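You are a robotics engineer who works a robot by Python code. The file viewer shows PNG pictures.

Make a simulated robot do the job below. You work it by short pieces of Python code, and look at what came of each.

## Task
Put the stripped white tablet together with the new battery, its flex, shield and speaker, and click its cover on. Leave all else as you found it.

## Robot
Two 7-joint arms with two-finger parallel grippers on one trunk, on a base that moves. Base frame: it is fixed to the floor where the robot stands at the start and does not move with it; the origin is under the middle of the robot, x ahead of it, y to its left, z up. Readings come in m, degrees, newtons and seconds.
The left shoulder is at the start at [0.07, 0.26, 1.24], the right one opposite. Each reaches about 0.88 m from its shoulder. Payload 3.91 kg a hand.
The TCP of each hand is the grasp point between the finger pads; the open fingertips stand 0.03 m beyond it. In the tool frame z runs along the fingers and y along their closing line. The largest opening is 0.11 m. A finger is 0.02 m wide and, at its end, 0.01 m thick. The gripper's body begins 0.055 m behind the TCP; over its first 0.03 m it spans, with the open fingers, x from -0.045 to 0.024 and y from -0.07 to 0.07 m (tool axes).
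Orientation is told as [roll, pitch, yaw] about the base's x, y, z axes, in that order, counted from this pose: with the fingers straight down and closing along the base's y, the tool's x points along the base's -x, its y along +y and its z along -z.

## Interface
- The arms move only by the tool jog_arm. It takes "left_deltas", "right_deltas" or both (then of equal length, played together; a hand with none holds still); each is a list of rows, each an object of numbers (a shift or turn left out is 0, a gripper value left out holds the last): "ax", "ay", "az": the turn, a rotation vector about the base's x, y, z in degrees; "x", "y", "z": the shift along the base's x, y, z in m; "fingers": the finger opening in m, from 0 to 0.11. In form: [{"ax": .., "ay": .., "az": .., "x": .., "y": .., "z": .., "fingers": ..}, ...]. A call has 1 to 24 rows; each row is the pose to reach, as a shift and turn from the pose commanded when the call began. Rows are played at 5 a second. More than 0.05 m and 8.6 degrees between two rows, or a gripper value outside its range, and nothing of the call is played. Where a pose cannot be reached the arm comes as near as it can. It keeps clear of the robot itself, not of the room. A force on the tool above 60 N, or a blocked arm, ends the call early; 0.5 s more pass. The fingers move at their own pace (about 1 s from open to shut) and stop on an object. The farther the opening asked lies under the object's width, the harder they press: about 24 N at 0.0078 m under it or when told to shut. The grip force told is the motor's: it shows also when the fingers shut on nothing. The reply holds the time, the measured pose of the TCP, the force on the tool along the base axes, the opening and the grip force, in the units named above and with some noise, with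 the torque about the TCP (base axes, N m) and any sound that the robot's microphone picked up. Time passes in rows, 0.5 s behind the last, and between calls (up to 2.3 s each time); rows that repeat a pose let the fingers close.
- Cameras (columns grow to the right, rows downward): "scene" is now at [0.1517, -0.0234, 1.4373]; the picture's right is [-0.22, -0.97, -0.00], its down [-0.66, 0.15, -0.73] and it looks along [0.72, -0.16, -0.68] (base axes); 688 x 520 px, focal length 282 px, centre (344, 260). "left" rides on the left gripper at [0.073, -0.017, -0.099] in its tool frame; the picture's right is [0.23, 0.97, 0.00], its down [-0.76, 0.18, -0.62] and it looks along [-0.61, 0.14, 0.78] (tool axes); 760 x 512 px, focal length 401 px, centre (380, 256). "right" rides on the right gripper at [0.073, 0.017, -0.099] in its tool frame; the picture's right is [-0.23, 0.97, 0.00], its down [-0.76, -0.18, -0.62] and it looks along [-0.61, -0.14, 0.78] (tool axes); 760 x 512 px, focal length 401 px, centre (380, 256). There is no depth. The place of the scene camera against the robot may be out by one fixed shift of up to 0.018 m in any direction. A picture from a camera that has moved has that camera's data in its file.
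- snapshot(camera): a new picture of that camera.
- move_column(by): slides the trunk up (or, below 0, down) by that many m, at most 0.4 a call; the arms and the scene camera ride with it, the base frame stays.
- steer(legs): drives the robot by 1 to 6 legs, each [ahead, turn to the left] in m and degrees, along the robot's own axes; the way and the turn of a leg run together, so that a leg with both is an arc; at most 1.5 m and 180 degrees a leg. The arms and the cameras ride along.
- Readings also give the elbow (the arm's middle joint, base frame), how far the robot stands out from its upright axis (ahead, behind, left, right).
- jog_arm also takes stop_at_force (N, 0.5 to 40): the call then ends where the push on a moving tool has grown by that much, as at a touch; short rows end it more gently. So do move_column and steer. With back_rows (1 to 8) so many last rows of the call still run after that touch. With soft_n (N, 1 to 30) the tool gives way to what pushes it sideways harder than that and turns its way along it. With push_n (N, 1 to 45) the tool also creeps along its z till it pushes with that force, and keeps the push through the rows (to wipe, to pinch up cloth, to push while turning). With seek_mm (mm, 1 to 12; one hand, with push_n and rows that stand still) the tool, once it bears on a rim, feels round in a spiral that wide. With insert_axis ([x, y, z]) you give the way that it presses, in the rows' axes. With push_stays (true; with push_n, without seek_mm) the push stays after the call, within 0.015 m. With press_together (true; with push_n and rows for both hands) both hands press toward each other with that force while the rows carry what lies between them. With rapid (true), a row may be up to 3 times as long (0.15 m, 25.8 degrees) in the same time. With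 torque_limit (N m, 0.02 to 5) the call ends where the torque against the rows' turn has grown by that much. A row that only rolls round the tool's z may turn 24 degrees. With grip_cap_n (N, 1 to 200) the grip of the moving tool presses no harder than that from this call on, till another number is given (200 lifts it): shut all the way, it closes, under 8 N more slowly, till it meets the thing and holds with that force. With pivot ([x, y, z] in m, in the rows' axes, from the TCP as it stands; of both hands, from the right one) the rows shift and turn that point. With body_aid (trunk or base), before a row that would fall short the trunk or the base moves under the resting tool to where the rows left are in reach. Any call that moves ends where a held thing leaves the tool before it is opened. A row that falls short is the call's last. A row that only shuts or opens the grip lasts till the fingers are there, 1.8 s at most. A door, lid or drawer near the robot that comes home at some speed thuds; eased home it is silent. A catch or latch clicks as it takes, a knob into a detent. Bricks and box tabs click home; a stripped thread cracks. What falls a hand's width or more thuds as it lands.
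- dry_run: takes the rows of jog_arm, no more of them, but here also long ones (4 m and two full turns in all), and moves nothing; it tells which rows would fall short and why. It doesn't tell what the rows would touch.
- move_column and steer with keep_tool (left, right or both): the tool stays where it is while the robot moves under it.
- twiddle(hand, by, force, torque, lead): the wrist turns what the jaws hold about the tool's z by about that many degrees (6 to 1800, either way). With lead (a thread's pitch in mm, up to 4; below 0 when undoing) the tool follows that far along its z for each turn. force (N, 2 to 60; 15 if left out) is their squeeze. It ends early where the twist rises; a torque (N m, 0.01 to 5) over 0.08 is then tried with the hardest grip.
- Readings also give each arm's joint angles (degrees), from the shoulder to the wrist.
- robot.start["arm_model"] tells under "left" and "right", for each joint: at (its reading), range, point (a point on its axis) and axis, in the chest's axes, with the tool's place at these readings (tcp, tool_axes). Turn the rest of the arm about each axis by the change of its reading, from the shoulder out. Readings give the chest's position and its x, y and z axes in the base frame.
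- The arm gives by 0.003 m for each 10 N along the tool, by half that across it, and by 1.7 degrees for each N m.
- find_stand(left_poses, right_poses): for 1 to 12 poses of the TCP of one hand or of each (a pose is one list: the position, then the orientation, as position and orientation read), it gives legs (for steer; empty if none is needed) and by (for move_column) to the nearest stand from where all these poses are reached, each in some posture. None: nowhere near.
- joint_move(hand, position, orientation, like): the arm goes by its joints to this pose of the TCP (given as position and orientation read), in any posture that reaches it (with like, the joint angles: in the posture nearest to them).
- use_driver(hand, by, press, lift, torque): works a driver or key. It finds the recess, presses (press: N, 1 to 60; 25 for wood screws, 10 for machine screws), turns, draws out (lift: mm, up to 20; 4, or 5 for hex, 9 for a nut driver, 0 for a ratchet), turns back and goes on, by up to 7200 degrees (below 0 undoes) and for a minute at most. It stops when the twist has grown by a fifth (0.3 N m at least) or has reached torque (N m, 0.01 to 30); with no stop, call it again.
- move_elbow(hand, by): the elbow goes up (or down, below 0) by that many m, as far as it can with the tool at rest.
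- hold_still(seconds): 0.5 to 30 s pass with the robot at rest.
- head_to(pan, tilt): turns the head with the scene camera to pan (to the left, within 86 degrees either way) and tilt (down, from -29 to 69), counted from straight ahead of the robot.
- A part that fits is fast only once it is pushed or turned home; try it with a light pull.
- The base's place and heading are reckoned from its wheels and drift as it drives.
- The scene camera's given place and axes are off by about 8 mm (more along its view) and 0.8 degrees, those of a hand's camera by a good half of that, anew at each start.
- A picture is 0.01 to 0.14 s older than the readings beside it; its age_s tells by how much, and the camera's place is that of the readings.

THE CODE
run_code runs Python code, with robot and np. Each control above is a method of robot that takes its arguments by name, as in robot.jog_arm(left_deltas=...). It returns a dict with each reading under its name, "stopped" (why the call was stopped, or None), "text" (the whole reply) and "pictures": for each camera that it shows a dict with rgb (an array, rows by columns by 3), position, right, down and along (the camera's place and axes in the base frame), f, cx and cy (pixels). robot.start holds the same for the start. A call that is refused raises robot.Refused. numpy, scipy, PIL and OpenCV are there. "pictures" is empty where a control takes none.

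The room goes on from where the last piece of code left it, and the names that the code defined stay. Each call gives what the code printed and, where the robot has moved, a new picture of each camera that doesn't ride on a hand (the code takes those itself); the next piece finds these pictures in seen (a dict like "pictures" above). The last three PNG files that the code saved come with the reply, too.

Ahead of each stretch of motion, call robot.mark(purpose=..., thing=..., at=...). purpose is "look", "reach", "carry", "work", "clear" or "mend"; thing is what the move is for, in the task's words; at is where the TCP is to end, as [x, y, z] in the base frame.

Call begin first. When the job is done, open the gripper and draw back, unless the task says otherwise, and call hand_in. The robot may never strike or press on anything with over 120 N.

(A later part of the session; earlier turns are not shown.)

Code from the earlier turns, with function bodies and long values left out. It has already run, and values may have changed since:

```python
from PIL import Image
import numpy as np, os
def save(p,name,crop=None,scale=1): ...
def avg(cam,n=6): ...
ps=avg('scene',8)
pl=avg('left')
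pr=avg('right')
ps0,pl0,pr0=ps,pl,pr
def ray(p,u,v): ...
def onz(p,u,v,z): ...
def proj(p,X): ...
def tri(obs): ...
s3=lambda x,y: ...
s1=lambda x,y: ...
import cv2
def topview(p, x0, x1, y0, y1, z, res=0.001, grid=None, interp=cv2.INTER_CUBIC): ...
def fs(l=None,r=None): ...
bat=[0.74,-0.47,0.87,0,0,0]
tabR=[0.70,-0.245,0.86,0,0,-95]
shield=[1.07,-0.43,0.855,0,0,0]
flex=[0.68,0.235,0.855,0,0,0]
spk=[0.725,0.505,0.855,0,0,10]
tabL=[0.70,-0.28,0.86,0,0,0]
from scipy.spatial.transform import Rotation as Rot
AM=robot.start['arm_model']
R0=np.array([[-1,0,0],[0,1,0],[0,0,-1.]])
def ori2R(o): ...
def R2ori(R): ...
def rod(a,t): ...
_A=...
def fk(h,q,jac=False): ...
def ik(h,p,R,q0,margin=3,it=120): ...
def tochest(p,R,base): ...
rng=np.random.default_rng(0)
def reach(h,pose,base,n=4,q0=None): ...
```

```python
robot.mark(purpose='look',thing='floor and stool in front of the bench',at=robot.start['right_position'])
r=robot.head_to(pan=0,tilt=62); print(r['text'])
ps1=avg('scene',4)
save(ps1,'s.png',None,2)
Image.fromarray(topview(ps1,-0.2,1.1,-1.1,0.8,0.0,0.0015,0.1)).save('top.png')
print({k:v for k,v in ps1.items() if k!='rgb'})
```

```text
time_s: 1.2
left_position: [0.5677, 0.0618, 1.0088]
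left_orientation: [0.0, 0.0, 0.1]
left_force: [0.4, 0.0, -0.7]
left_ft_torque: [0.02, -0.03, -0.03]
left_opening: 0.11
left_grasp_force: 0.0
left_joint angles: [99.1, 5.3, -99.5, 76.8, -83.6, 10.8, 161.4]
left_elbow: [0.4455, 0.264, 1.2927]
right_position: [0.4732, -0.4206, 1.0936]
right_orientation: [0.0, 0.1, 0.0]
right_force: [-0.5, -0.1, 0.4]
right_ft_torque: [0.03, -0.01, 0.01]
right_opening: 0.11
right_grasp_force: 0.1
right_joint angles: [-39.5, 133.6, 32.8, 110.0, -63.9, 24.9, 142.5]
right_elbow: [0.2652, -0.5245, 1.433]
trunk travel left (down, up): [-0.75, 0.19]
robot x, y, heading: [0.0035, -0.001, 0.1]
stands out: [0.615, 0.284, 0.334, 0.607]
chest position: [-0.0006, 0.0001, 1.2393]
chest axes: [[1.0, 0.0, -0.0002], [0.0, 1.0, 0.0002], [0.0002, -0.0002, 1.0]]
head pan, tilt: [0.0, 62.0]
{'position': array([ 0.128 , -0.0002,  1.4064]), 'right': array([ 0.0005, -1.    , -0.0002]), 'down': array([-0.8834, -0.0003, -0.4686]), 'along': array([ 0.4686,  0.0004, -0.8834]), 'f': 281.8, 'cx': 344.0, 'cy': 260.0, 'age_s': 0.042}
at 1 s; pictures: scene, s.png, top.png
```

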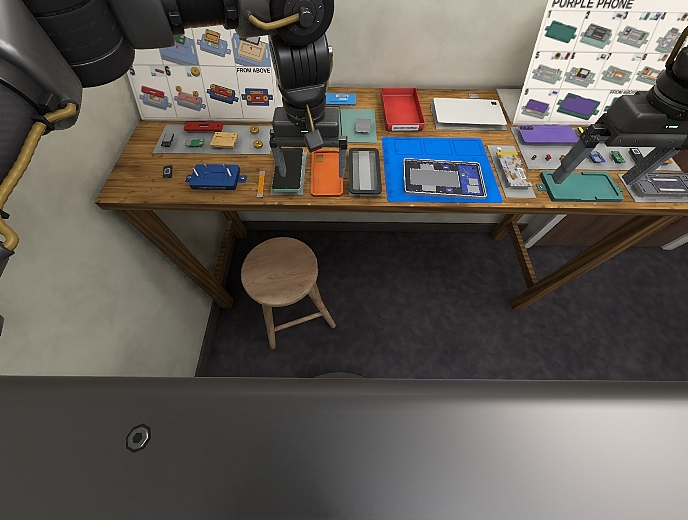

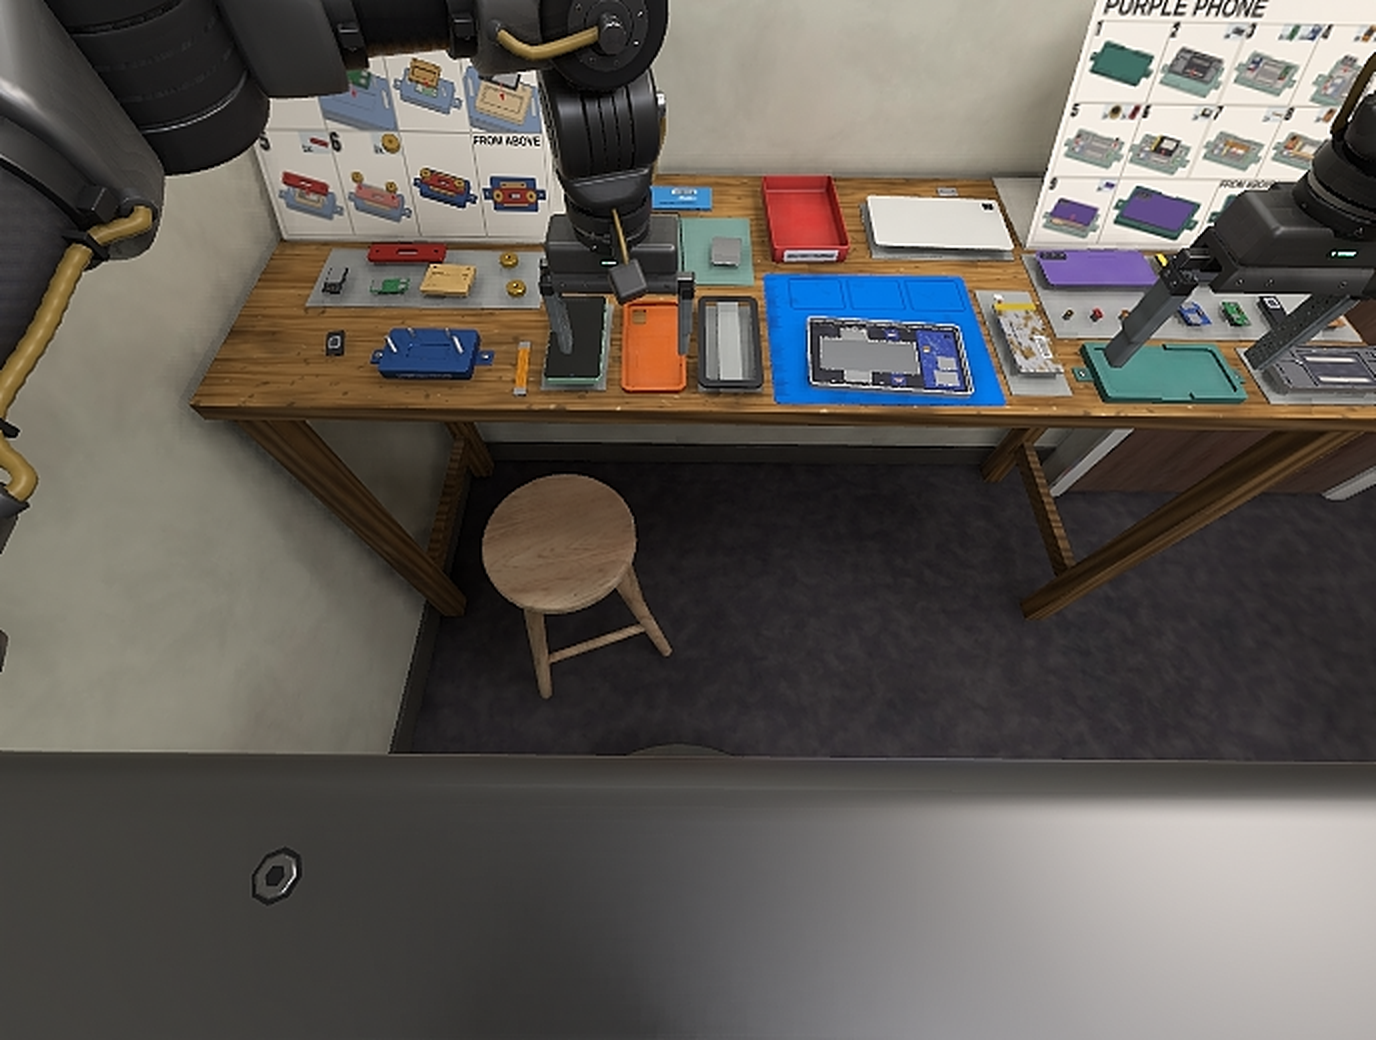

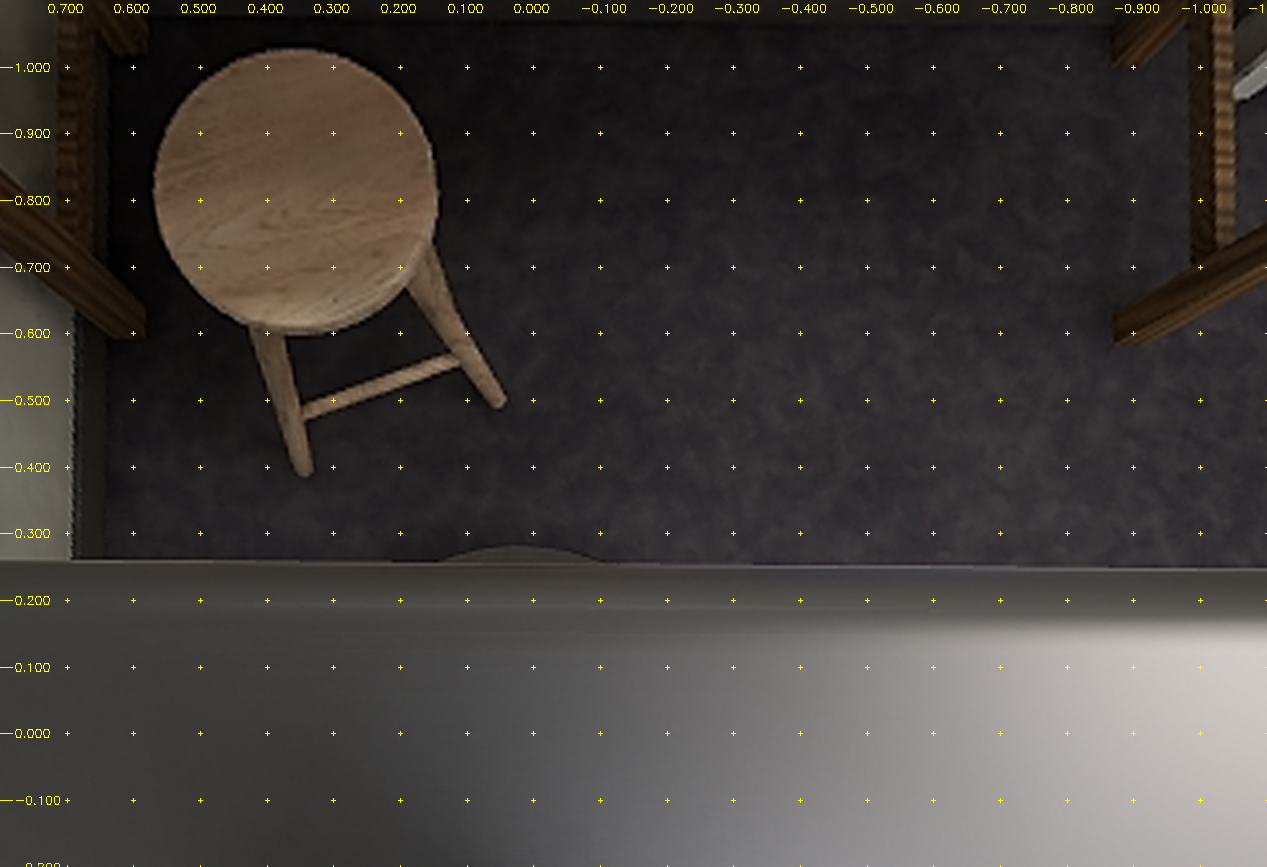

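```python
def allreach(h,pose,base,n=10):
    p,R=tochest(pose[:3],ori2R(pose[3:]),base);out=[]
    for k in range(n):
        qq=_A[h]['at'] if k==0 else rng.uniform(_A[h]['rg'][:,0],_A[h]['rg'][:,1])
        q,e=ik(h,p,R,qq,it=60)
        if e<1e-3: out.append(q)
    return out
T={'bat':('right',[0.74,-0.47,0.87,0,0,0]),'tabR-94':('right',[0.70,-0.245,0.86,0,0,-94]),'tabR0':('right',[0.70,-0.33,0.86,0,0,0]),'tabR86':('right',[0.70,-0.245,0.86,0,0,86]),
'shield':('right',[1.07,-0.43,0.855,0,0,0]),'shield90':('right',[1.07,-0.43,0.855,0,0,90]),'shield-90':('right',[1.07,-0.43,0.855,0,0,-90]),
'flex':('left',[0.68,0.235,0.855,0,0,0]),'spk':('left',[0.725,0.505,0.855,0,0,10]),'tabL':('left',[0.70,-0.28,0.86,0,0,0]),'tabL-90':('left',[0.70,-0.2,0.86,0,0,-90]),'covL':('left',[0.98,-0.28,0.88,0,0,0]),'covR':('right',[0.98,-0.51,0.88,0,0,0])}
for base in [(0.35,-0.28,0,1.24),(0.35,-0.28,0,1.14),(0.37,-0.28,0,1.17),(0.37,-0.28,5,1.12)]:
    print(base)
    for k,(h,pose) in T.items():
        o=allreach(h,pose,base,6)
        print('  ',k,len(o),np.round(o[0]) if o else '', np.round(fk(h,o[0])[2][3]+[base[0],base[1],base[3]],2) if o else '')
```

```text
(0.35, -0.28, 0, 1.24)
   bat 0  
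   tabR-94 0  
   tabR0 0  
   tabR86 0  
   shield 1 [ 64.  -8.  -4.  21.  -5. -85.  15.] [ 0.77 -0.49  1.1 ]
   shield90 2 [ 68. -11.  -1.  11.  18. -79. -97.] [ 0.78 -0.47  1.13]
   shield-90 2 [ 69. -11.  -0.   9.  18. -78.  83.] [ 0.78 -0.47  1.14]
   flex 3 [  81.   82. -108.  115.  -66.  -12.  121.] [0.5  0.35 1.22]
   spk 3 [  80.   68. -118.   37.  -63.   26.   76.] [0.58 0.32 1.2 ]
   tabL 0  
   tabL-90 1 [  85.    8. -111.  122.  -74.  -16.  113.] [0.8 0.  1.2]
   covL 5 [  85.  -20. -126.   25.  -69.   29.  142.] [ 0.76 -0.17  1.19]
   covR 1 [  86.   18. -103.   60.  -75.    4.  132.] [ 0.79 -0.63  1.2 ]
(0.35, -0.28, 0, 1.14)
   bat 0  
   tabR-94 1 [ 95.  -8. -98. 113. -80.   1. -55.] [ 0.79 -0.46  1.17]
   tabR0 0  
   tabR86 0  
   shield 1 [  63.   -9.   -5.   41.    3. -105.    7.] [ 0.77 -0.48  1.  ]
   shield90 3 [  79.  -15.    2.    7.   50.  -84. -125.] [ 0.79 -0.44  1.1 ]
   shield-90 1 [  63.   -9.   -8.   40.   14. -104.   88.] [ 0.77 -0.48  1.  ]
   flex 3 [ 127.   84. -135.  124.  -81.   -2.  128.] [0.48 0.35 1.16]
   spk 5 [ 107.   72. -132.   44.  -75.   22.   73.] [0.56 0.33 1.16]
   tabL 0  
   tabL-90 3 [  96.    9. -101.  131.  -78.   -2.  122.] [0.8  0.01 1.18]
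   covL 2 [  96.  -16. -115.   33.  -80.   25.  141.] [ 0.77 -0.15  1.16]
   covR 3 [  97.   20. -105.   66.  -81.   11.  136.] [ 0.78 -0.64  1.18]
(0.37, -0.28, 0, 1.17)
   bat 2 [ 113.   18. -134.  135.  -49.   -8. -165.] [ 0.79 -0.64  1.29]
   tabR-94 1 [ 116.  -20. -127.  117.  -39.    4.  -45.] [ 0.76 -0.39  1.3 ]
   tabR0 1 [ 119.  -14. -137.  129.  -31.   -5. -142.] [ 0.77 -0.43  1.33]
   tabR86 0  
   shield 1 [  91.   -9. -144.   25.  -61.   48.  136.] [ 0.81 -0.46  1.15]
   shield90 1 [  65.  -13.  -14.   29.   57.  -99. -129.] [ 0.79 -0.45  1.04]
   shield-90 2 [  91.   -9. -144.   25.  -61.   48. -134.] [ 0.81 -0.46  1.15]
   flex 3 [  95.   88. -107.  125.  -80.   -7.  127.] [0.49 0.36 1.17]
   spk 4 [  96.   76. -118.   47.  -75.   16.   72.] [0.56 0.34 1.17]
   tabL 0  
   tabL-90 2 [  92.    7. -104.  133.  -78.   -8.  125.] [ 0.82 -0.01  1.18]
   covL 2 [  93.  -11. -109.   46.  -78.   16.  148.] [ 0.81 -0.12  1.18]
   covR 2 [  93.   23. -101.   73.  -81.    5.  140.] [ 0.8  -0.66  1.18]
(0.37, -0.28, 5, 1.12)
   bat 0  
   tabR-94 1 [ 108.   -7. -107.  123.  -64.    4.  -42.] [ 0.8  -0.47  1.22]
   tabR0 0  
   tabR86 1 [ 130.  -19. -131.  124.  -26.    7.  141.] [ 0.72 -0.39  1.33]
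   shield 1 [  95.    5. -116.   35.  -79.   24.  126.] [ 0.82 -0.54  1.14]
   shield90 2 [  95.    4. -114.   33.  -81.   22.   34.] [ 0.82 -0.54  1.14]
   shield-90 1 [  95.    4. -114.   33.  -81.   22. -146.] [ 0.82 -0.54  1.14]
   flex 6 [ 121.   78. -127.  125.  -81.    1.  130.] [0.54 0.35 1.16]
   spk 2 [ 108.   67. -130.   46.  -78.   21.   74.] [0.61 0.32 1.15]
   tabL 0  
   tabL-90 2 [ 99.   4. -98. 131. -78.   2. 122.] [ 0.82 -0.03  1.17]
   covL 0  
   covR 0
at 1 s; pictures: none, as the robot has not moved
```

```python
Z={}
for h in ('left','right'):
    p,R,P,J=fk(h,np.zeros(7),True); Z[h]=dict(p=p,R=R,P=P,ax=np.round(J[3:].T))
    print(h,Z[h]['ax'].tolist())
def eul(Rm,axs):
    seq=''.join('XYZ'[int(np.argmax(abs(a)))] for a in axs); sg=np.array([a.sum() for a in axs])
    e=Rot.from_matrix(Rm).as_euler(seq,degrees=True)
    if seq[0]==seq[2]: e2=np.stack([e[:,0]+180,-e[:,1],e[:,2]+180],1)
    else: e2=np.stack([e[:,0]+180,180-e[:,1],e[:,2]+180],1)
    w=lambda a:(a+180)%360-180
    return [w(e*sg),w(e2*sg)]
import warnings; warnings.filterwarnings('ignore')
def aik(h,p,R,n=180):
    z=Z[h];S=z['P'][1];E0=z['P'][3]-S;W0=z['P'][5]-S
    W=p-R[:,2]*0.19-S;d=np.linalg.norm(W)
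    q4s=np.linspace(11,144,400);a4=z['ax'][3]
    Ws=Rot.from_rotvec(np.radians(q4s)[:,None]*a4).apply(W0-E0)+E0;ds=np.linalg.norm(Ws,axis=1)
    if d>ds[0] or d<ds[-1]: return np.zeros((0,7)),np.zeros(0),np.zeros((0,3))
    q4=np.interp(-d,-ds,q4s);R4=Rot.from_rotvec(np.radians(q4)*a4);Wl=R4.apply(W0-E0)+E0
    c=np.cross(Wl,W);Ra=Rot.from_rotvec(c/np.linalg.norm(c)*np.arctan2(np.linalg.norm(c),Wl@W))
    R3=Rot.from_rotvec(np.linspace(0,2*np.pi,n,endpoint=False)[:,None]*W/d)*Ra
    Rw=(R3*R4).inv().as_matrix()@(R@z['R'].T)
    E=R3.apply(E0)+S
    Q=[];EE=[]
    for a in eul(R3.as_matrix(),z['ax'][:3]):
        for b in eul(Rw,z['ax'][4:]):
            Q.append(np.c_[a,np.full(n,q4),b]);EE.append(E)
    Q=np.vstack(Q);EE=np.vstack(EE);rg=_A[h]['rg']
    m=np.minimum(Q-rg[:,0],rg[:,1]-Q).min(1);k=m>0
    return Q[k],m[k],EE[k]
def marg(h,pose,base):
    Q,m,E=aik(h,*tochest(pose[:3],ori2R(pose[3:]),base))
    return (m.max(),Q[m.argmax()],E[m.argmax()]) if len(m) else (-1,None,None)
print(marg('left',[0.5677,0.0618,1.0088,0,0,0],(0,0,0,1.2393)))
print(list(T))
for bx in (0.25,0.3,0.35,0.4):
  for cz in (1.42,1.34,1.24,1.14,1.04):
    print(bx,cz,[int(marg(h,pose,(bx,-0.28,0,cz))[0]) for k,(h,pose) in T.items()])
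```

```text
left [[0.0, -1.0, 0.0], [1.0, 0.0, 0.0], [-0.0, 0.0, 1.0], [0.0, -1.0, 0.0], [1.0, 0.0, 0.0], [0.0, -1.0, 0.0], [-0.0, 0.0, 1.0]]
right [[0.0, -1.0, 0.0], [-1.0, -0.0, -0.0], [0.0, -0.0, -1.0], [0.0, -1.0, 0.0], [-1.0, -0.0, -0.0], [0.0, -1.0, 0.0], [0.0, -0.0, -1.0]]
(np.float64(9.122443516527255), array([  97.4968,   15.6972, -107.9966,   88.6688,  -74.2214,    7.5858,
        162.8776]), array([0.44  , 0.3343, 0.0391]))
['bat', 'tabR-94', 'tabR0', 'tabR86', 'shield', 'shield90', 'shield-90', 'flex', 'spk', 'tabL', 'tabL-90', 'covL', 'covR']
0.25 1.42 [29, 22, 20, 22, -1, -1, -1, 42, -1, 18, 30, -1, -1]
0.25 1.34 [21, 22, 8, 22, -1, -1, -1, 36, -1, 8, 26, -1, -1]
0.25 1.24 [13, 23, 2, 23, -1, -1, -1, 26, -1, 4, 24, -1, 21]
0.25 1.14 [7, 23, 5, 23, -1, -1, -1, 24, 16, 8, 24, -1, 17]
0.25 1.04 [6, 24, 7, 24, -1, -1, -1, 26, 10, 10, 24, -1, 11]
0.3 1.42 [26, 23, 18, 23, -1, -1, -1, 45, -1, 18, 29, -1, -1]
0.3 1.34 [17, 22, 4, 22, -1, -1, -1, 38, -1, 6, 25, -1, 27]
0.3 1.24 [6, 22, 6, 22, -1, -1, -1, 26, 28, 9, 23, 11, 23]
0.3 1.14 [0, 23, 10, 23, -1, -1, -1, 26, 15, 13, 20, 14, 19]
0.3 1.04 [-1, 24, 12, 24, -1, -1, -1, 23, 27, 16, 18, 13, 15]
0.35 1.42 [24, 23, 17, 23, -1, -1, -1, 48, -1, 18, 28, -1, 31]
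0.35 1.34 [12, 22, 4, 21, -1, -1, -1, 38, 33, 7, 23, 16, 28]
0.35 1.24 [-1, 21, 11, 21, 19, 19, 19, 26, 28, 14, 20, 19, 24]
0.35 1.14 [-1, 21, 15, 21, 18, 18, 18, 18, 27, 19, 12, 16, 21]
0.35 1.04 [-1, 23, 13, 23, 14, 14, 14, 16, 30, 20, 10, 16, 17]
0.4 1.42 [21, 22, 17, 22, -1, -1, -1, 45, -1, 17, 26, 17, 32]
0.4 1.34 [6, 20, 8, 20, 26, 26, 26, 32, 43, 11, 21, 21, 28]
0.4 1.24 [-1, 19, 16, 19, 24, 24, 24, 20, 30, 20, 13, 14, 24]
0.4 1.14 [2, 18, 8, 18, 21, 21, 21, 12, 39, 15, 5, 9, 21]
0.4 1.04 [0, 18, 6, 18, 18, 18, 18, 9, 31, 13, 2, 9, 18]
at 1 s; pictures: none, as the robot has not moved
```

```python
def rotv(ax,ang): return Rot.from_rotvec(np.radians(np.asarray(ang,float)).reshape(-1,1)*ax)
def aik(h,p,R):
    z=Z[h];ax=z['ax'];S=z['P'][1];E0=z['P'][3];J5=z['P'][4];J6=z['P'][5]
    Rt=R@z['R'].T   # total rotation
    s7=Rt.T@(S-p)+z['p']  # shoulder in link7's zero frame
    q7=np.linspace(-172,172,173);q6=np.linspace(-115,115,116)
    s6=rotv(ax[6],q7).apply(s7-J6)
    M6=rotv(ax[5],q6).as_matrix()
    s5=np.einsum('jab,ib->ija',M6,s6)+J6-J5
    Lu=np.linalg.norm((S-E0)[[0,2]]);e=E0-J5
    g=np.hypot(s5[...,0]-e[0],np.hypot(s5[...,1],s5[...,2])-e[2])-Lu
    i,j=np.nonzero(g[:,:-1]*g[:,1:]<0);t=g[i,j]/(g[i,j]-g[i,j+1]);A7=q7[i];A6=q6[j]+t*2
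    i,j=np.nonzero(g[:-1]*g[1:]<0);t=g[i,j]/(g[i,j]-g[i+1,j]);A7=np.r_[A7,q7[i]+2*t];A6=np.r_[A6,q6[j]]
    if len(A7)==0: return np.zeros((0,7)),np.zeros(0),np.zeros((0,3))
    R67=rotv(ax[5],A6)*rotv(ax[6],A7)
    s=R67.apply(s7-J6)+J6-J5
    A5=np.degrees(np.arctan2(s[:,1],s[:,2]))*ax[4][0]
    R5=rotv(ax[4],A5);s4=R5.apply(s)-e;u=S-E0
    A4=np.degrees(np.arctan2(s4[:,0],s4[:,2])-np.arctan2(u[0],u[2]))
    R3=Rot.from_matrix(Rt)*(rotv(ax[3],A4)*R5*R67).inv()
    E=R3.apply(E0-S)+S
    Q=np.vstack([np.c_[a,A4,A5,A6,A7] for a in eul(R3.as_matrix(),ax[:3])]);E=np.vstack([E,E]);rg=_A[h]['rg']
    m=np.minimum(Q-rg[:,0],rg[:,1]-Q).min(1);k=m>0
    return Q[k],m[k],E[k]
m,q,e=marg('left',[0.5677,0.0618,1.0088,0,0,0],(0,0,0,1.2393));print(m,q,fk('left',q)[:2])
m,q,e=marg('right',[0.47,-0.42,1.09,0,0,0],(0,0,0,1.2393));print(m,q,fk('right',q)[:2])
print(list(T))
for bx in (0.25,0.3,0.35,0.4):
  for cz in (1.42,1.34,1.24,1.14,1.04):
    print(bx,cz,[int(marg(h,pose,(bx,-0.28,0,cz))[0]) for k,(h,pose) in T.items()])
```

```text
7.68454480379485 [ 103.2784    4.4178 -107.6641   78.5237  -76.3155   16.2561  164.    ] (array([ 0.5678,  0.0617, -0.2304]), array([[-1.    ,  0.    ,  0.0001],
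       [ 0.    ,  1.    , -0.0001],
       [-0.0001, -0.0001, -1.    ]]))
15.58553231907338 [-42.1691 130.9634  38.2769 110.3906 -68.4145  23.1379 142.    ] (array([ 0.4698, -0.42  , -0.1491]), array([[-1.    ,  0.0002, -0.    ],
       [ 0.0002,  1.    ,  0.0002],
       [ 0.0001,  0.0002, -1.    ]]))
['bat', 'tabR-94', 'tabR0', 'tabR86', 'shield', 'shield90', 'shield-90', 'flex', 'spk', 'tabL', 'tabL-90', 'covL', 'covR']
0.25 1.42 [26, 14, 18, 14, -1, -1, -1, 39, -1, 18, 28, -1, -1]
0.25 1.34 [16, 14, 6, 14, -1, -1, -1, 32, -1, 8, 25, -1, -1]
0.25 1.24 [6, 15, 6, 15, -1, -1, -1, 21, -1, 8, 23, -1, 22]
0.25 1.14 [1, 16, 10, 16, -1, -1, -1, 19, 19, 12, 24, -1, 17]
0.25 1.04 [-1, 17, 12, 17, -1, -1, -1, 21, 12, 14, 26, -1, 10]
0.3 1.42 [22, 15, 19, 15, -1, -1, -1, 40, -1, 15, 26, -1, -1]
0.3 1.34 [10, 15, 4, 15, -1, -1, -1, 33, -1, 7, 24, -1, 25]
0.3 1.24 [-1, 14, 12, 14, -1, -1, -1, 22, 26, 12, 23, 4, 19]
0.3 1.14 [-1, 15, 16, 15, -1, -1, -1, 26, 13, 16, 21, 5, 17]
0.3 1.04 [-1, 17, 18, 17, -1, -1, -1, 24, 17, 18, 19, 4, 11]
0.35 1.42 [17, 16, 17, 16, -1, -1, -1, 44, -1, 18, 25, -1, 28]
0.35 1.34 [3, 14, 10, 14, -1, -1, -1, 34, 32, 11, 23, 7, 26]
0.35 1.24 [-1, 12, 19, 12, 15, 15, 15, 23, 23, 16, 17, 7, 22]
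0.35 1.14 [-1, 12, 16, 12, 17, 17, 17, 19, 15, 17, -1, 7, 20]
0.35 1.04 [-1, 15, 13, 15, 11, 11, 11, 16, 26, 20, -1, 6, 15]
0.4 1.42 [15, 18, 17, 18, -1, -1, -1, 46, -1, 17, 23, 8, 29]
0.4 1.34 [0, 11, 16, 11, 18, 18, 18, 34, 34, 14, 19, 10, 26]
0.4 1.24 [-1, 9, 17, 9, 19, 19, 19, 21, 24, 11, 3, 14, 21]
0.4 1.14 [-1, 10, -1, 10, 18, 18, 18, 12, 30, 9, -1, 10, 18]
0.4 1.04 [-1, 13, -1, 13, 15, 15, 15, -1, 28, 11, -1, 8, 16]
at 1 s; pictures: none, as the robot has not moved
```

```python
from scipy.cluster.hierarchy import fcluster,linkage
def fams(h,pose,base):
    Q,m,E=aik(h,*tochest(pose[:3],ori2R(pose[3:]),base))
    if len(Q)<2: return []
    c=fcluster(linkage(Q,'single'),25,'distance');out=[]
    for k in np.unique(c):
        i=np.nonzero(c==k)[0];j=i[m[i].argmax()]
        out.append((int(m[j]),np.round(Q[j]).astype(int).tolist(),np.round(E[j]+[base[0],base[1],base[3]],2).tolist()))
    return out
T2={'bat':('right',[0.74,-0.47,0.87,0,0,0]),'bat180':('right',[0.74,-0.47,0.87,0,0,180]),'tabR-94':('right',[0.70,-0.245,0.86,0,0,-94]),'tabR0':('right',[0.70,-0.33,0.86,0,0,0]),'tabR86':('right',[0.70,-0.245,0.86,0,0,86]),
'shield':('right',[1.07,-0.43,0.855,0,0,0]),'covR90':('right',[0.98,-0.51,0.88,0,0,90]),'tabendR90':('right',[0.70,-0.39,0.86,0,0,86]),
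'flex':('left',[0.68,0.235,0.855,0,0,0]),'spk':('left',[0.725,0.505,0.855,0,0,10]),'tabL':('left',[0.70,-0.28,0.86,0,0,0]),'tabendL-90':('left',[0.70,-0.15,0.86,0,0,-94]),'covL-90':('left',[0.98,-0.28,0.88,0,0,-90]),'batL':('left',[0.74,-0.47,0.87,0,0,0]),'batL180':('left',[0.74,-0.47,0.87,0,0,180])}
for base in [(0.36,-0.28,0,1.40),(0.36,-0.28,0,1.28)]:
    print(base)
    for k,(h,pose) in T2.items():
        print('  ',k)
        for f in fams(h,pose,base): print('       ',f)
o,d=ray(ps0,425,135);print(o+d*(-0.525-o[1])/d[1], onz(ps0,655,378,0))
```

```text
(0.36, -0.28, 0, 1.4)
   bat
        (11, [-3, 1, -13, 106, 1, -103, 12], [0.44, -0.54, 1.02])
        (12, [57, 29, -99, 102, -70, -33, 159], [0.72, -0.7, 1.21])
   bat180
        (8, [7, 14, -43, 103, 59, -107, 164], [0.5, -0.61, 1.03])
        (11, [-4, -3, -6, 106, -15, -103, -160], [0.44, -0.52, 1.02])
        (27, [69, 25, -119, 103, -56, -27, -15], [0.76, -0.67, 1.26])
   tabR-94
        (15, [6, -7, -47, 90, -1, -99, 142], [0.49, -0.47, 1.03])
        (5, [7, -17, -21, 80, -77, -104, -166], [0.5, -0.42, 1.05])
        (14, [60, -8, -111, 82, -69, -27, -85], [0.75, -0.46, 1.21])
   tabR0
        (14, [0, 0, -38, 101, 0, -101, 38], [0.45, -0.52, 1.02])
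        (5, [77, -8, -141, 99, -42, -19, -166], [0.79, -0.47, 1.3])
   tabR86
        (15, [6, -7, -47, 90, -1, -99, -38], [0.49, -0.47, 1.03])
        (14, [62, -8, -114, 83, -67, -25, 96], [0.75, -0.46, 1.21])
   shield
   covR90
        (28, [44, 6, -9, 39, -54, -77, -34], [0.71, -0.57, 1.15])
        (9, [77, -13, 137, 46, 42, 21, 132], [0.79, -0.47, 1.29])
   tabendR90
        (13, [-4, 2, -28, 106, -2, -101, -56], [0.43, -0.54, 1.02])
        (23, [68, 11, -123, 103, -57, -29, 94], [0.77, -0.59, 1.24])
   flex
        (8, [74, 12, 137, 94, 48, -19, 164], [0.77, 0.08, 1.28])
        (15, [2, 2, 45, 97, 1, -100, -46], [0.46, 0.01, 1.02])
        (41, [53, 70, -105, 95, -41, -16, 110], [0.55, 0.32, 1.3])
   spk
   tabL
        (14, [4, -4, -44, 95, 0, -100, 44], [0.48, -0.06, 1.03])
        (8, [76, -14, -139, 92, -45, -15, -164], [0.78, -0.13, 1.29])
   tabendL-90
        (13, [-6, 3, -25, 107, -1, -101, -68], [0.42, -0.02, 1.02])
        (25, [66, 15, -121, 104, -59, -31, 83], [0.76, 0.05, 1.24])
   covL-90
   batL
   batL180
(0.36, -0.28, 0, 1.28)
   bat
   bat180
        (22, [88, 24, -124, 122, -61, -19, 4], [0.79, -0.67, 1.25])
   tabR-94
        (12, [82, -11, -115, 103, -69, -13, -63], [0.79, -0.44, 1.22])
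   tabR0
        (16, [87, -1, -123, 116, -61, -17, -156], [0.81, -0.5, 1.24])
   tabR86
        (12, [82, -11, -115, 103, -69, -13, 117], [0.79, -0.44, 1.21])
   shield
        (10, [64, -9, -4, 13, 0, -77, 10], [0.78, -0.48, 1.14])
   covR90
        (4, [95, -18, 142, 69, 43, 21, 122], [0.8, -0.44, 1.29])
        (5, [36, -2, -2, 74, -1, -110, -86], [0.68, -0.53, 0.99])
        (24, [89, 16, -123, 65, -59, 13, 52], [0.8, -0.62, 1.26])
   tabendR90
        (21, [87, 8, -125, 122, -60, -21, 114], [0.81, -0.57, 1.24])
   flex
        (21, [87, 10, 125, 113, 58, -15, 151], [0.8, 0.07, 1.25])
        (1, [-64, 121, 1, 114, -23, -9, 128], [0.62, 0.3, 1.34])
        (17, [41, 80, -69, 112, -66, -17, 117], [0.5, 0.35, 1.22])
        (13, [93, 78, -133, 113, -52, -14, 120], [0.53, 0.35, 1.26])
        (25, [75, 80, -110, 113, -58, -15, 119], [0.52, 0.35, 1.25])
   spk
        (28, [72, 67, -118, 36, -55, 29, 80], [0.59, 0.32, 1.21])
        (8, [67, 56, 138, 16, 68, 24, -162], [0.6, 0.3, 1.18])
        (27, [39, 41, 41, 34, 57, -88, -102], [0.62, 0.24, 1.08])
   tabL
        (16, [83, -7, -118, 109, -66, -15, -156], [0.8, -0.09, 1.22])
   tabendL-90
        (20, [86, 11, -125, 124, -61, -22, 104], [0.8, 0.03, 1.24])
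   covL-90
        (8, [63, -15, -23, 21, -68, -75, 1], [0.77, -0.13, 1.14])
        (5, [87, -18, -139, 39, -53, 33, 70], [0.78, -0.16, 1.24])
   batL
   batL180
[ 1.0804 -0.525   1.0901] [ 0.4326 -1.7366  0.    ]
at 1 s; pictures: none, as the robot has not moved
```

```python
robot.mark(purpose='reach',thing='stand in front of the white tablet',at=[0.858,-0.70,1.094])
r=robot.steer(legs=[[0,-44],[0.315,0],[0.17,44]]); print(r['text'])
ps2=avg('scene',8); pl2=avg('left'); pr2=avg('right')
save(ps2,'s.png',None,2);save(pl2,'l.png',None,2);save(pr2,'r.png',None,2)
```

```text
time_s: 7.8
left_position: [0.9689, -0.2244, 1.0089]
left_orientation: [0.0, 0.1, 0.2]
left_force: [0.3, 0.1, 0.6]
left_ft_torque: [-0.01, 0.03, 0.0]
left_opening: 0.11
left_grasp_force: 0.1
left_joint angles: [99.0, 5.2, -99.4, 76.7, -83.8, 10.7, 161.3]
left_elbow: [0.846, -0.0229, 1.2979]
right_position: [0.8774, -0.7057, 1.093]
right_orientation: [0.0, 0.1, 0.1]
right_force: [-0.8, 0.8, 0.3]
right_ft_torque: [0.0, 0.01, 0.0]
right_opening: 0.11
right_grasp_force: 0.0
right_joint angles: [-39.5, 133.7, 32.8, 110.0, -63.8, 24.9, 142.6]
right_elbow: [0.668, -0.8077, 1.4337]
trunk travel left (down, up): [-0.75, 0.19]
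robot x, y, heading: [0.4012, -0.2917, 0.3]
stands out: [0.616, 0.284, 0.334, 0.606]
chest position: [0.4017, -0.2861, 1.2402]
chest axes: [[1.0, 0.0017, -0.0008], [-0.0017, 1.0, -0.0002], [0.0008, 0.0002, 1.0]]
head pan, tilt: [0.0, 62.0]
at 8 s; pictures: scene, s.png, l.png, r.png
```

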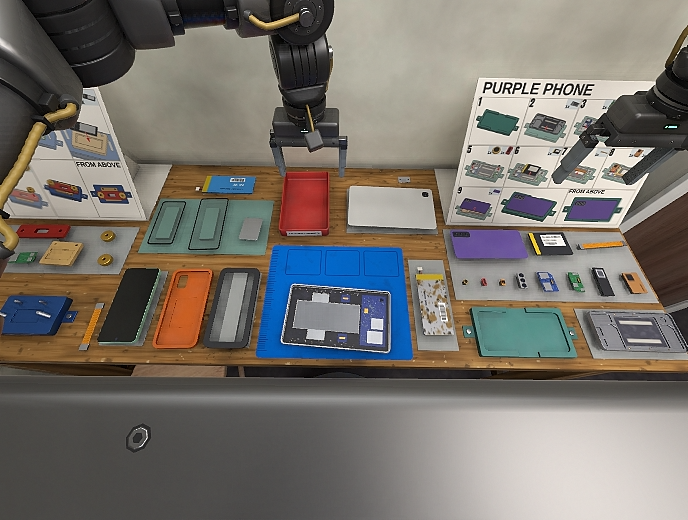

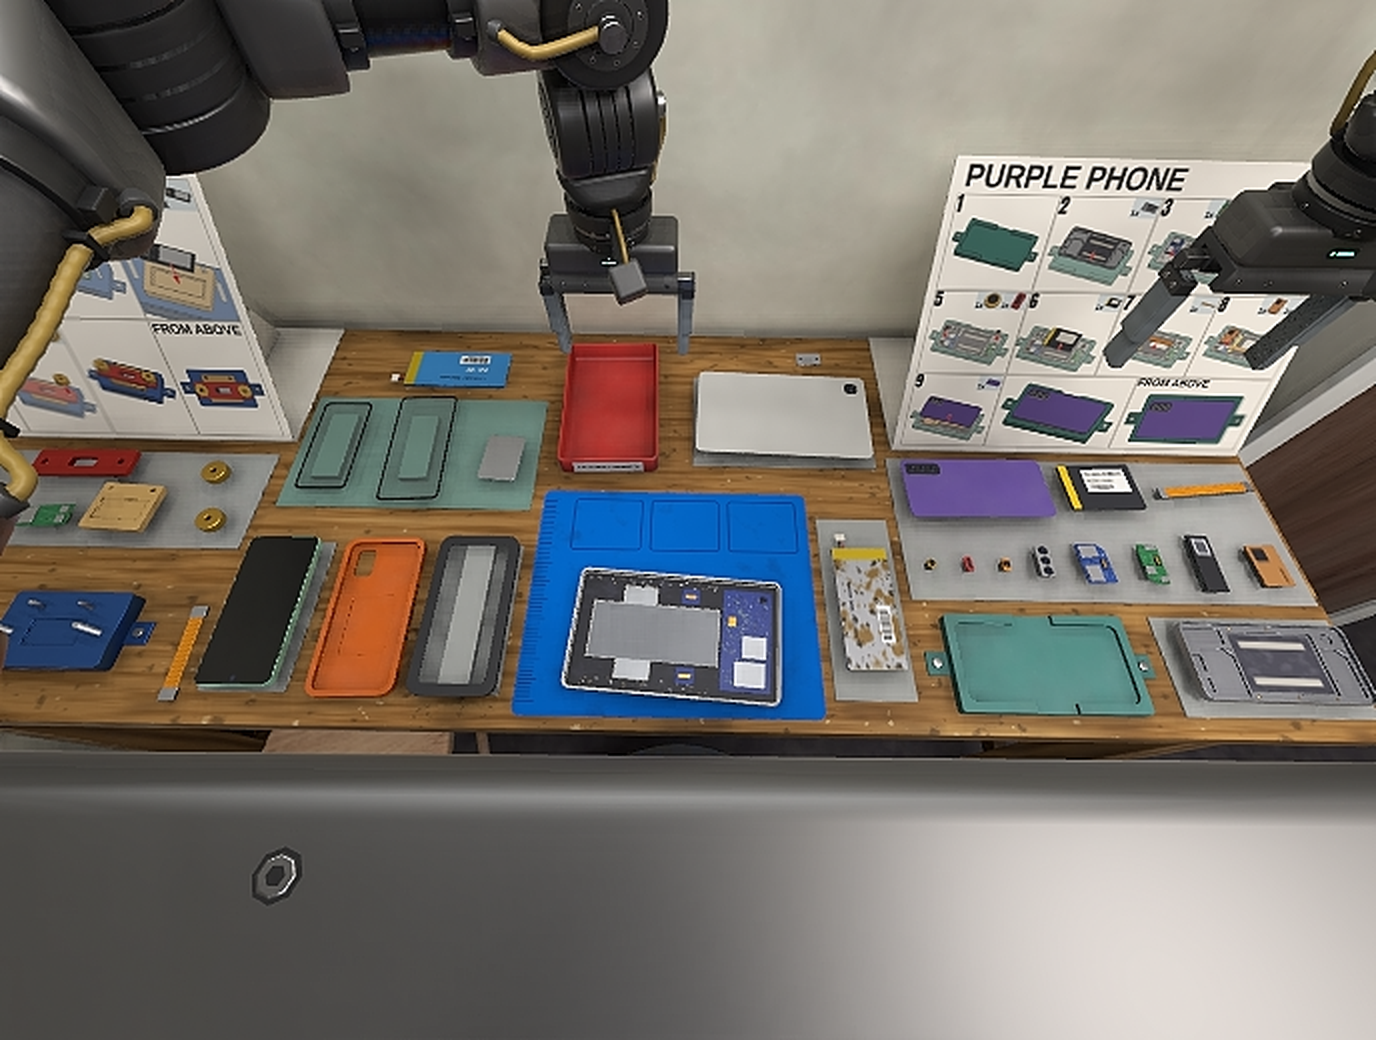

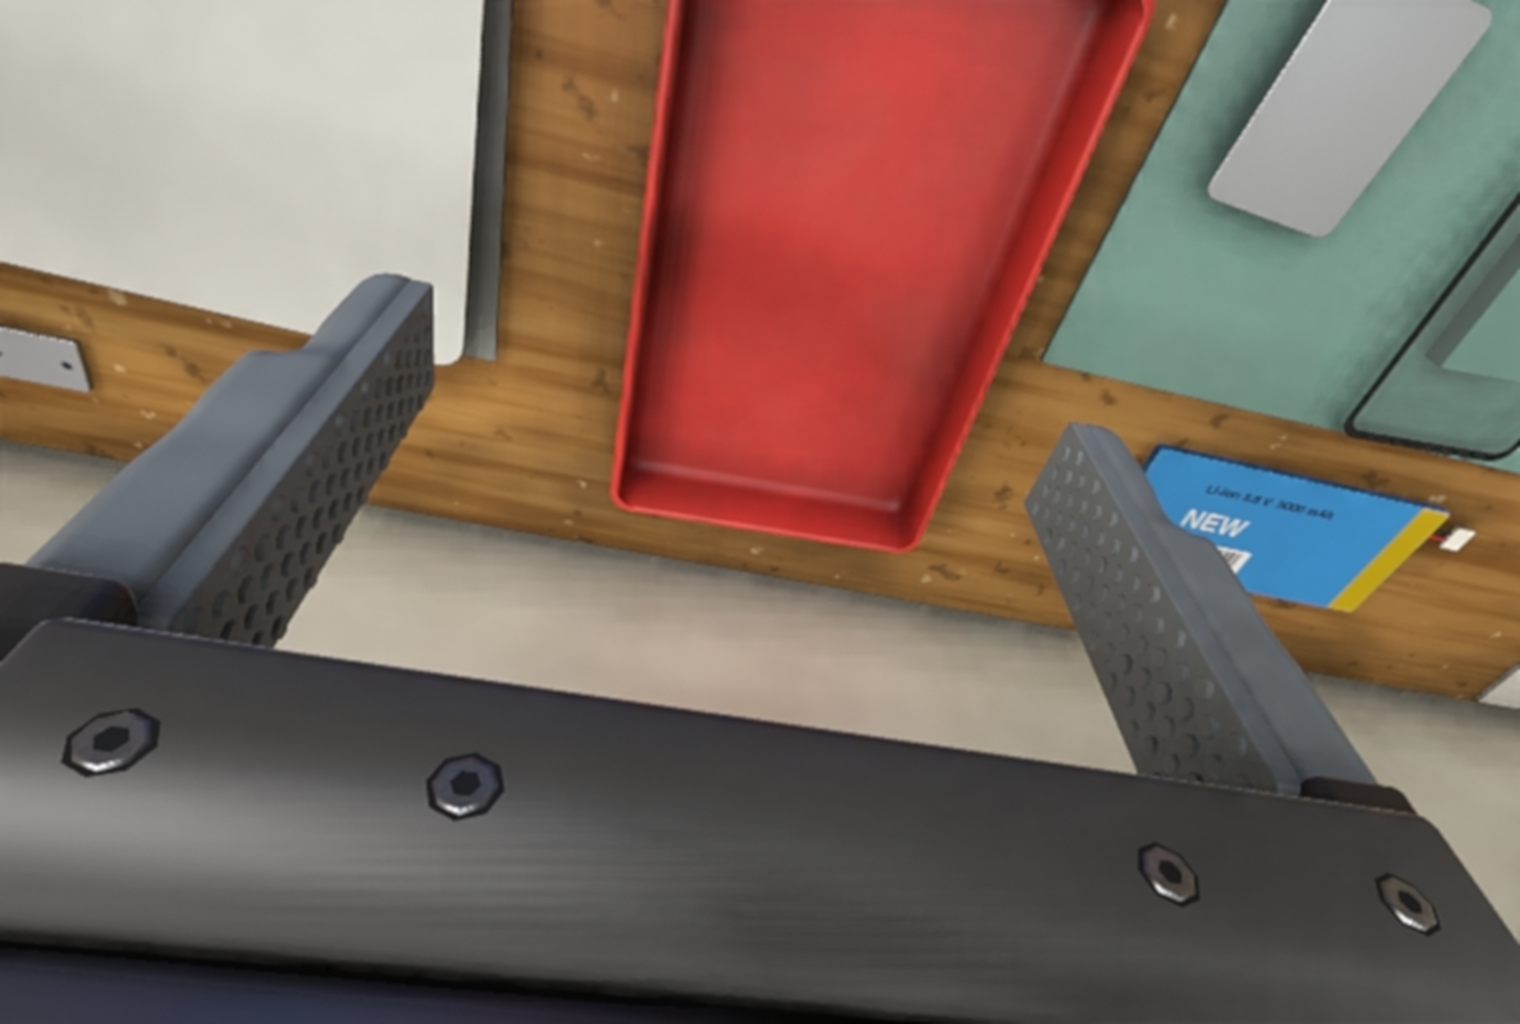

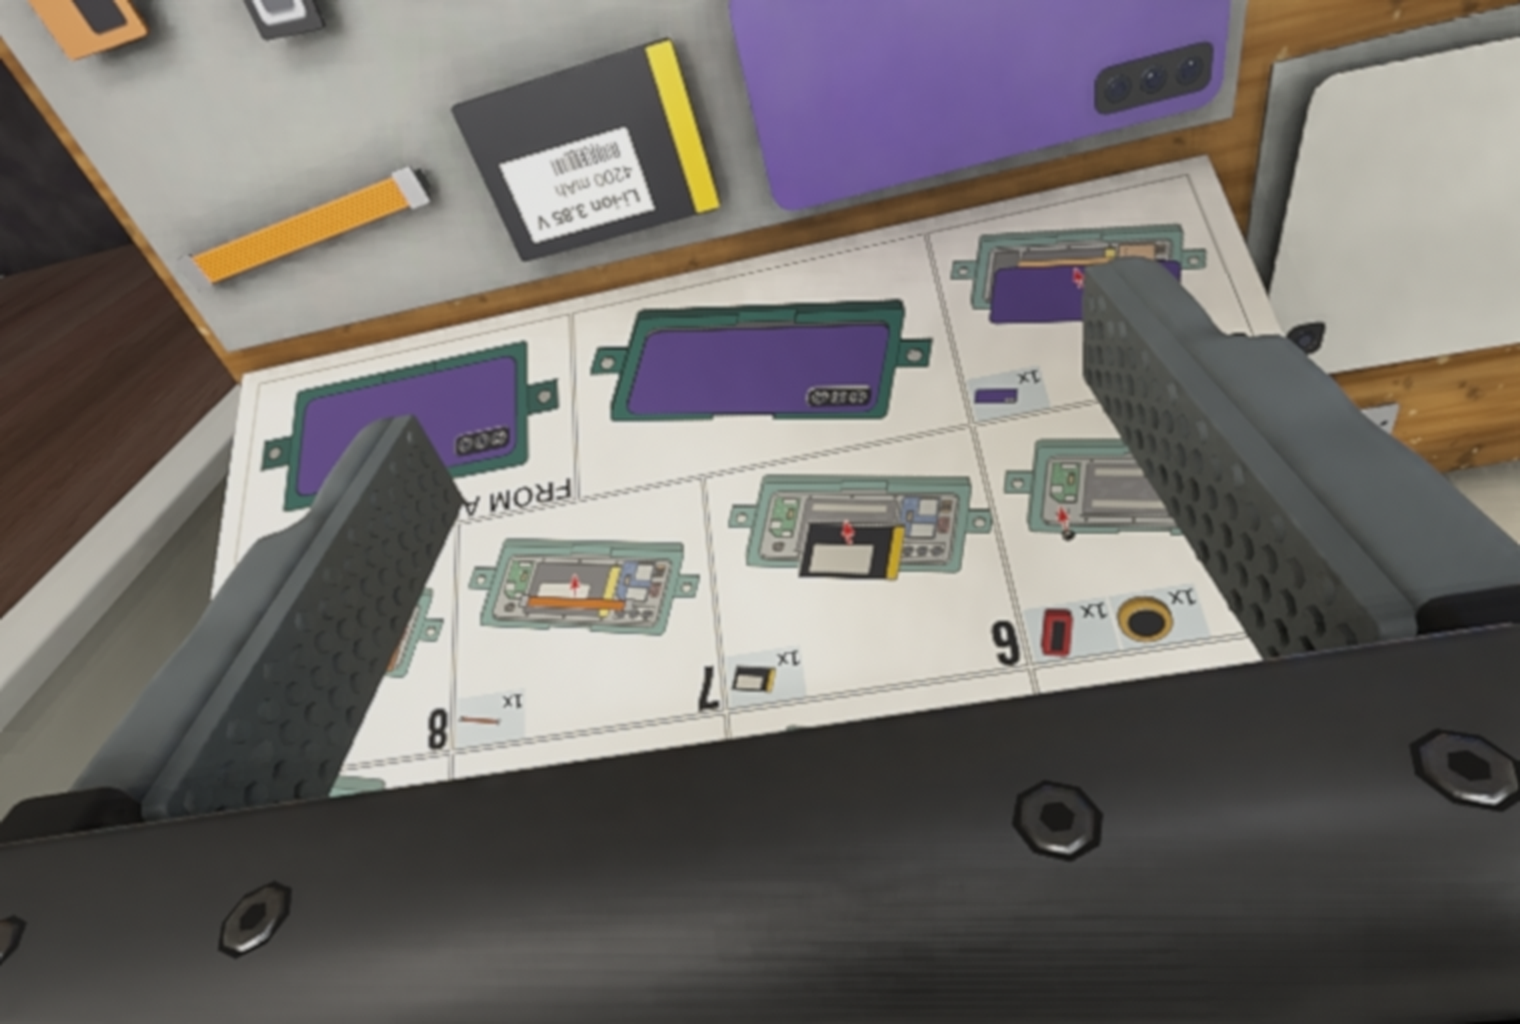

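```python
Image.fromarray(topview(ps2,0.6,0.82,-0.43,-0.1,0.835,0.00025,0.05)).save('top.png')
Image.fromarray(topview(ps2,0.55,1.17,-0.6,0.4,0.825,0.0007,0.1)).save('top2.png')
save(ps2,'s.png',(270,275,400,360),11)
```

```text
at 8 s; pictures: top.png, top2.png, s.png
```

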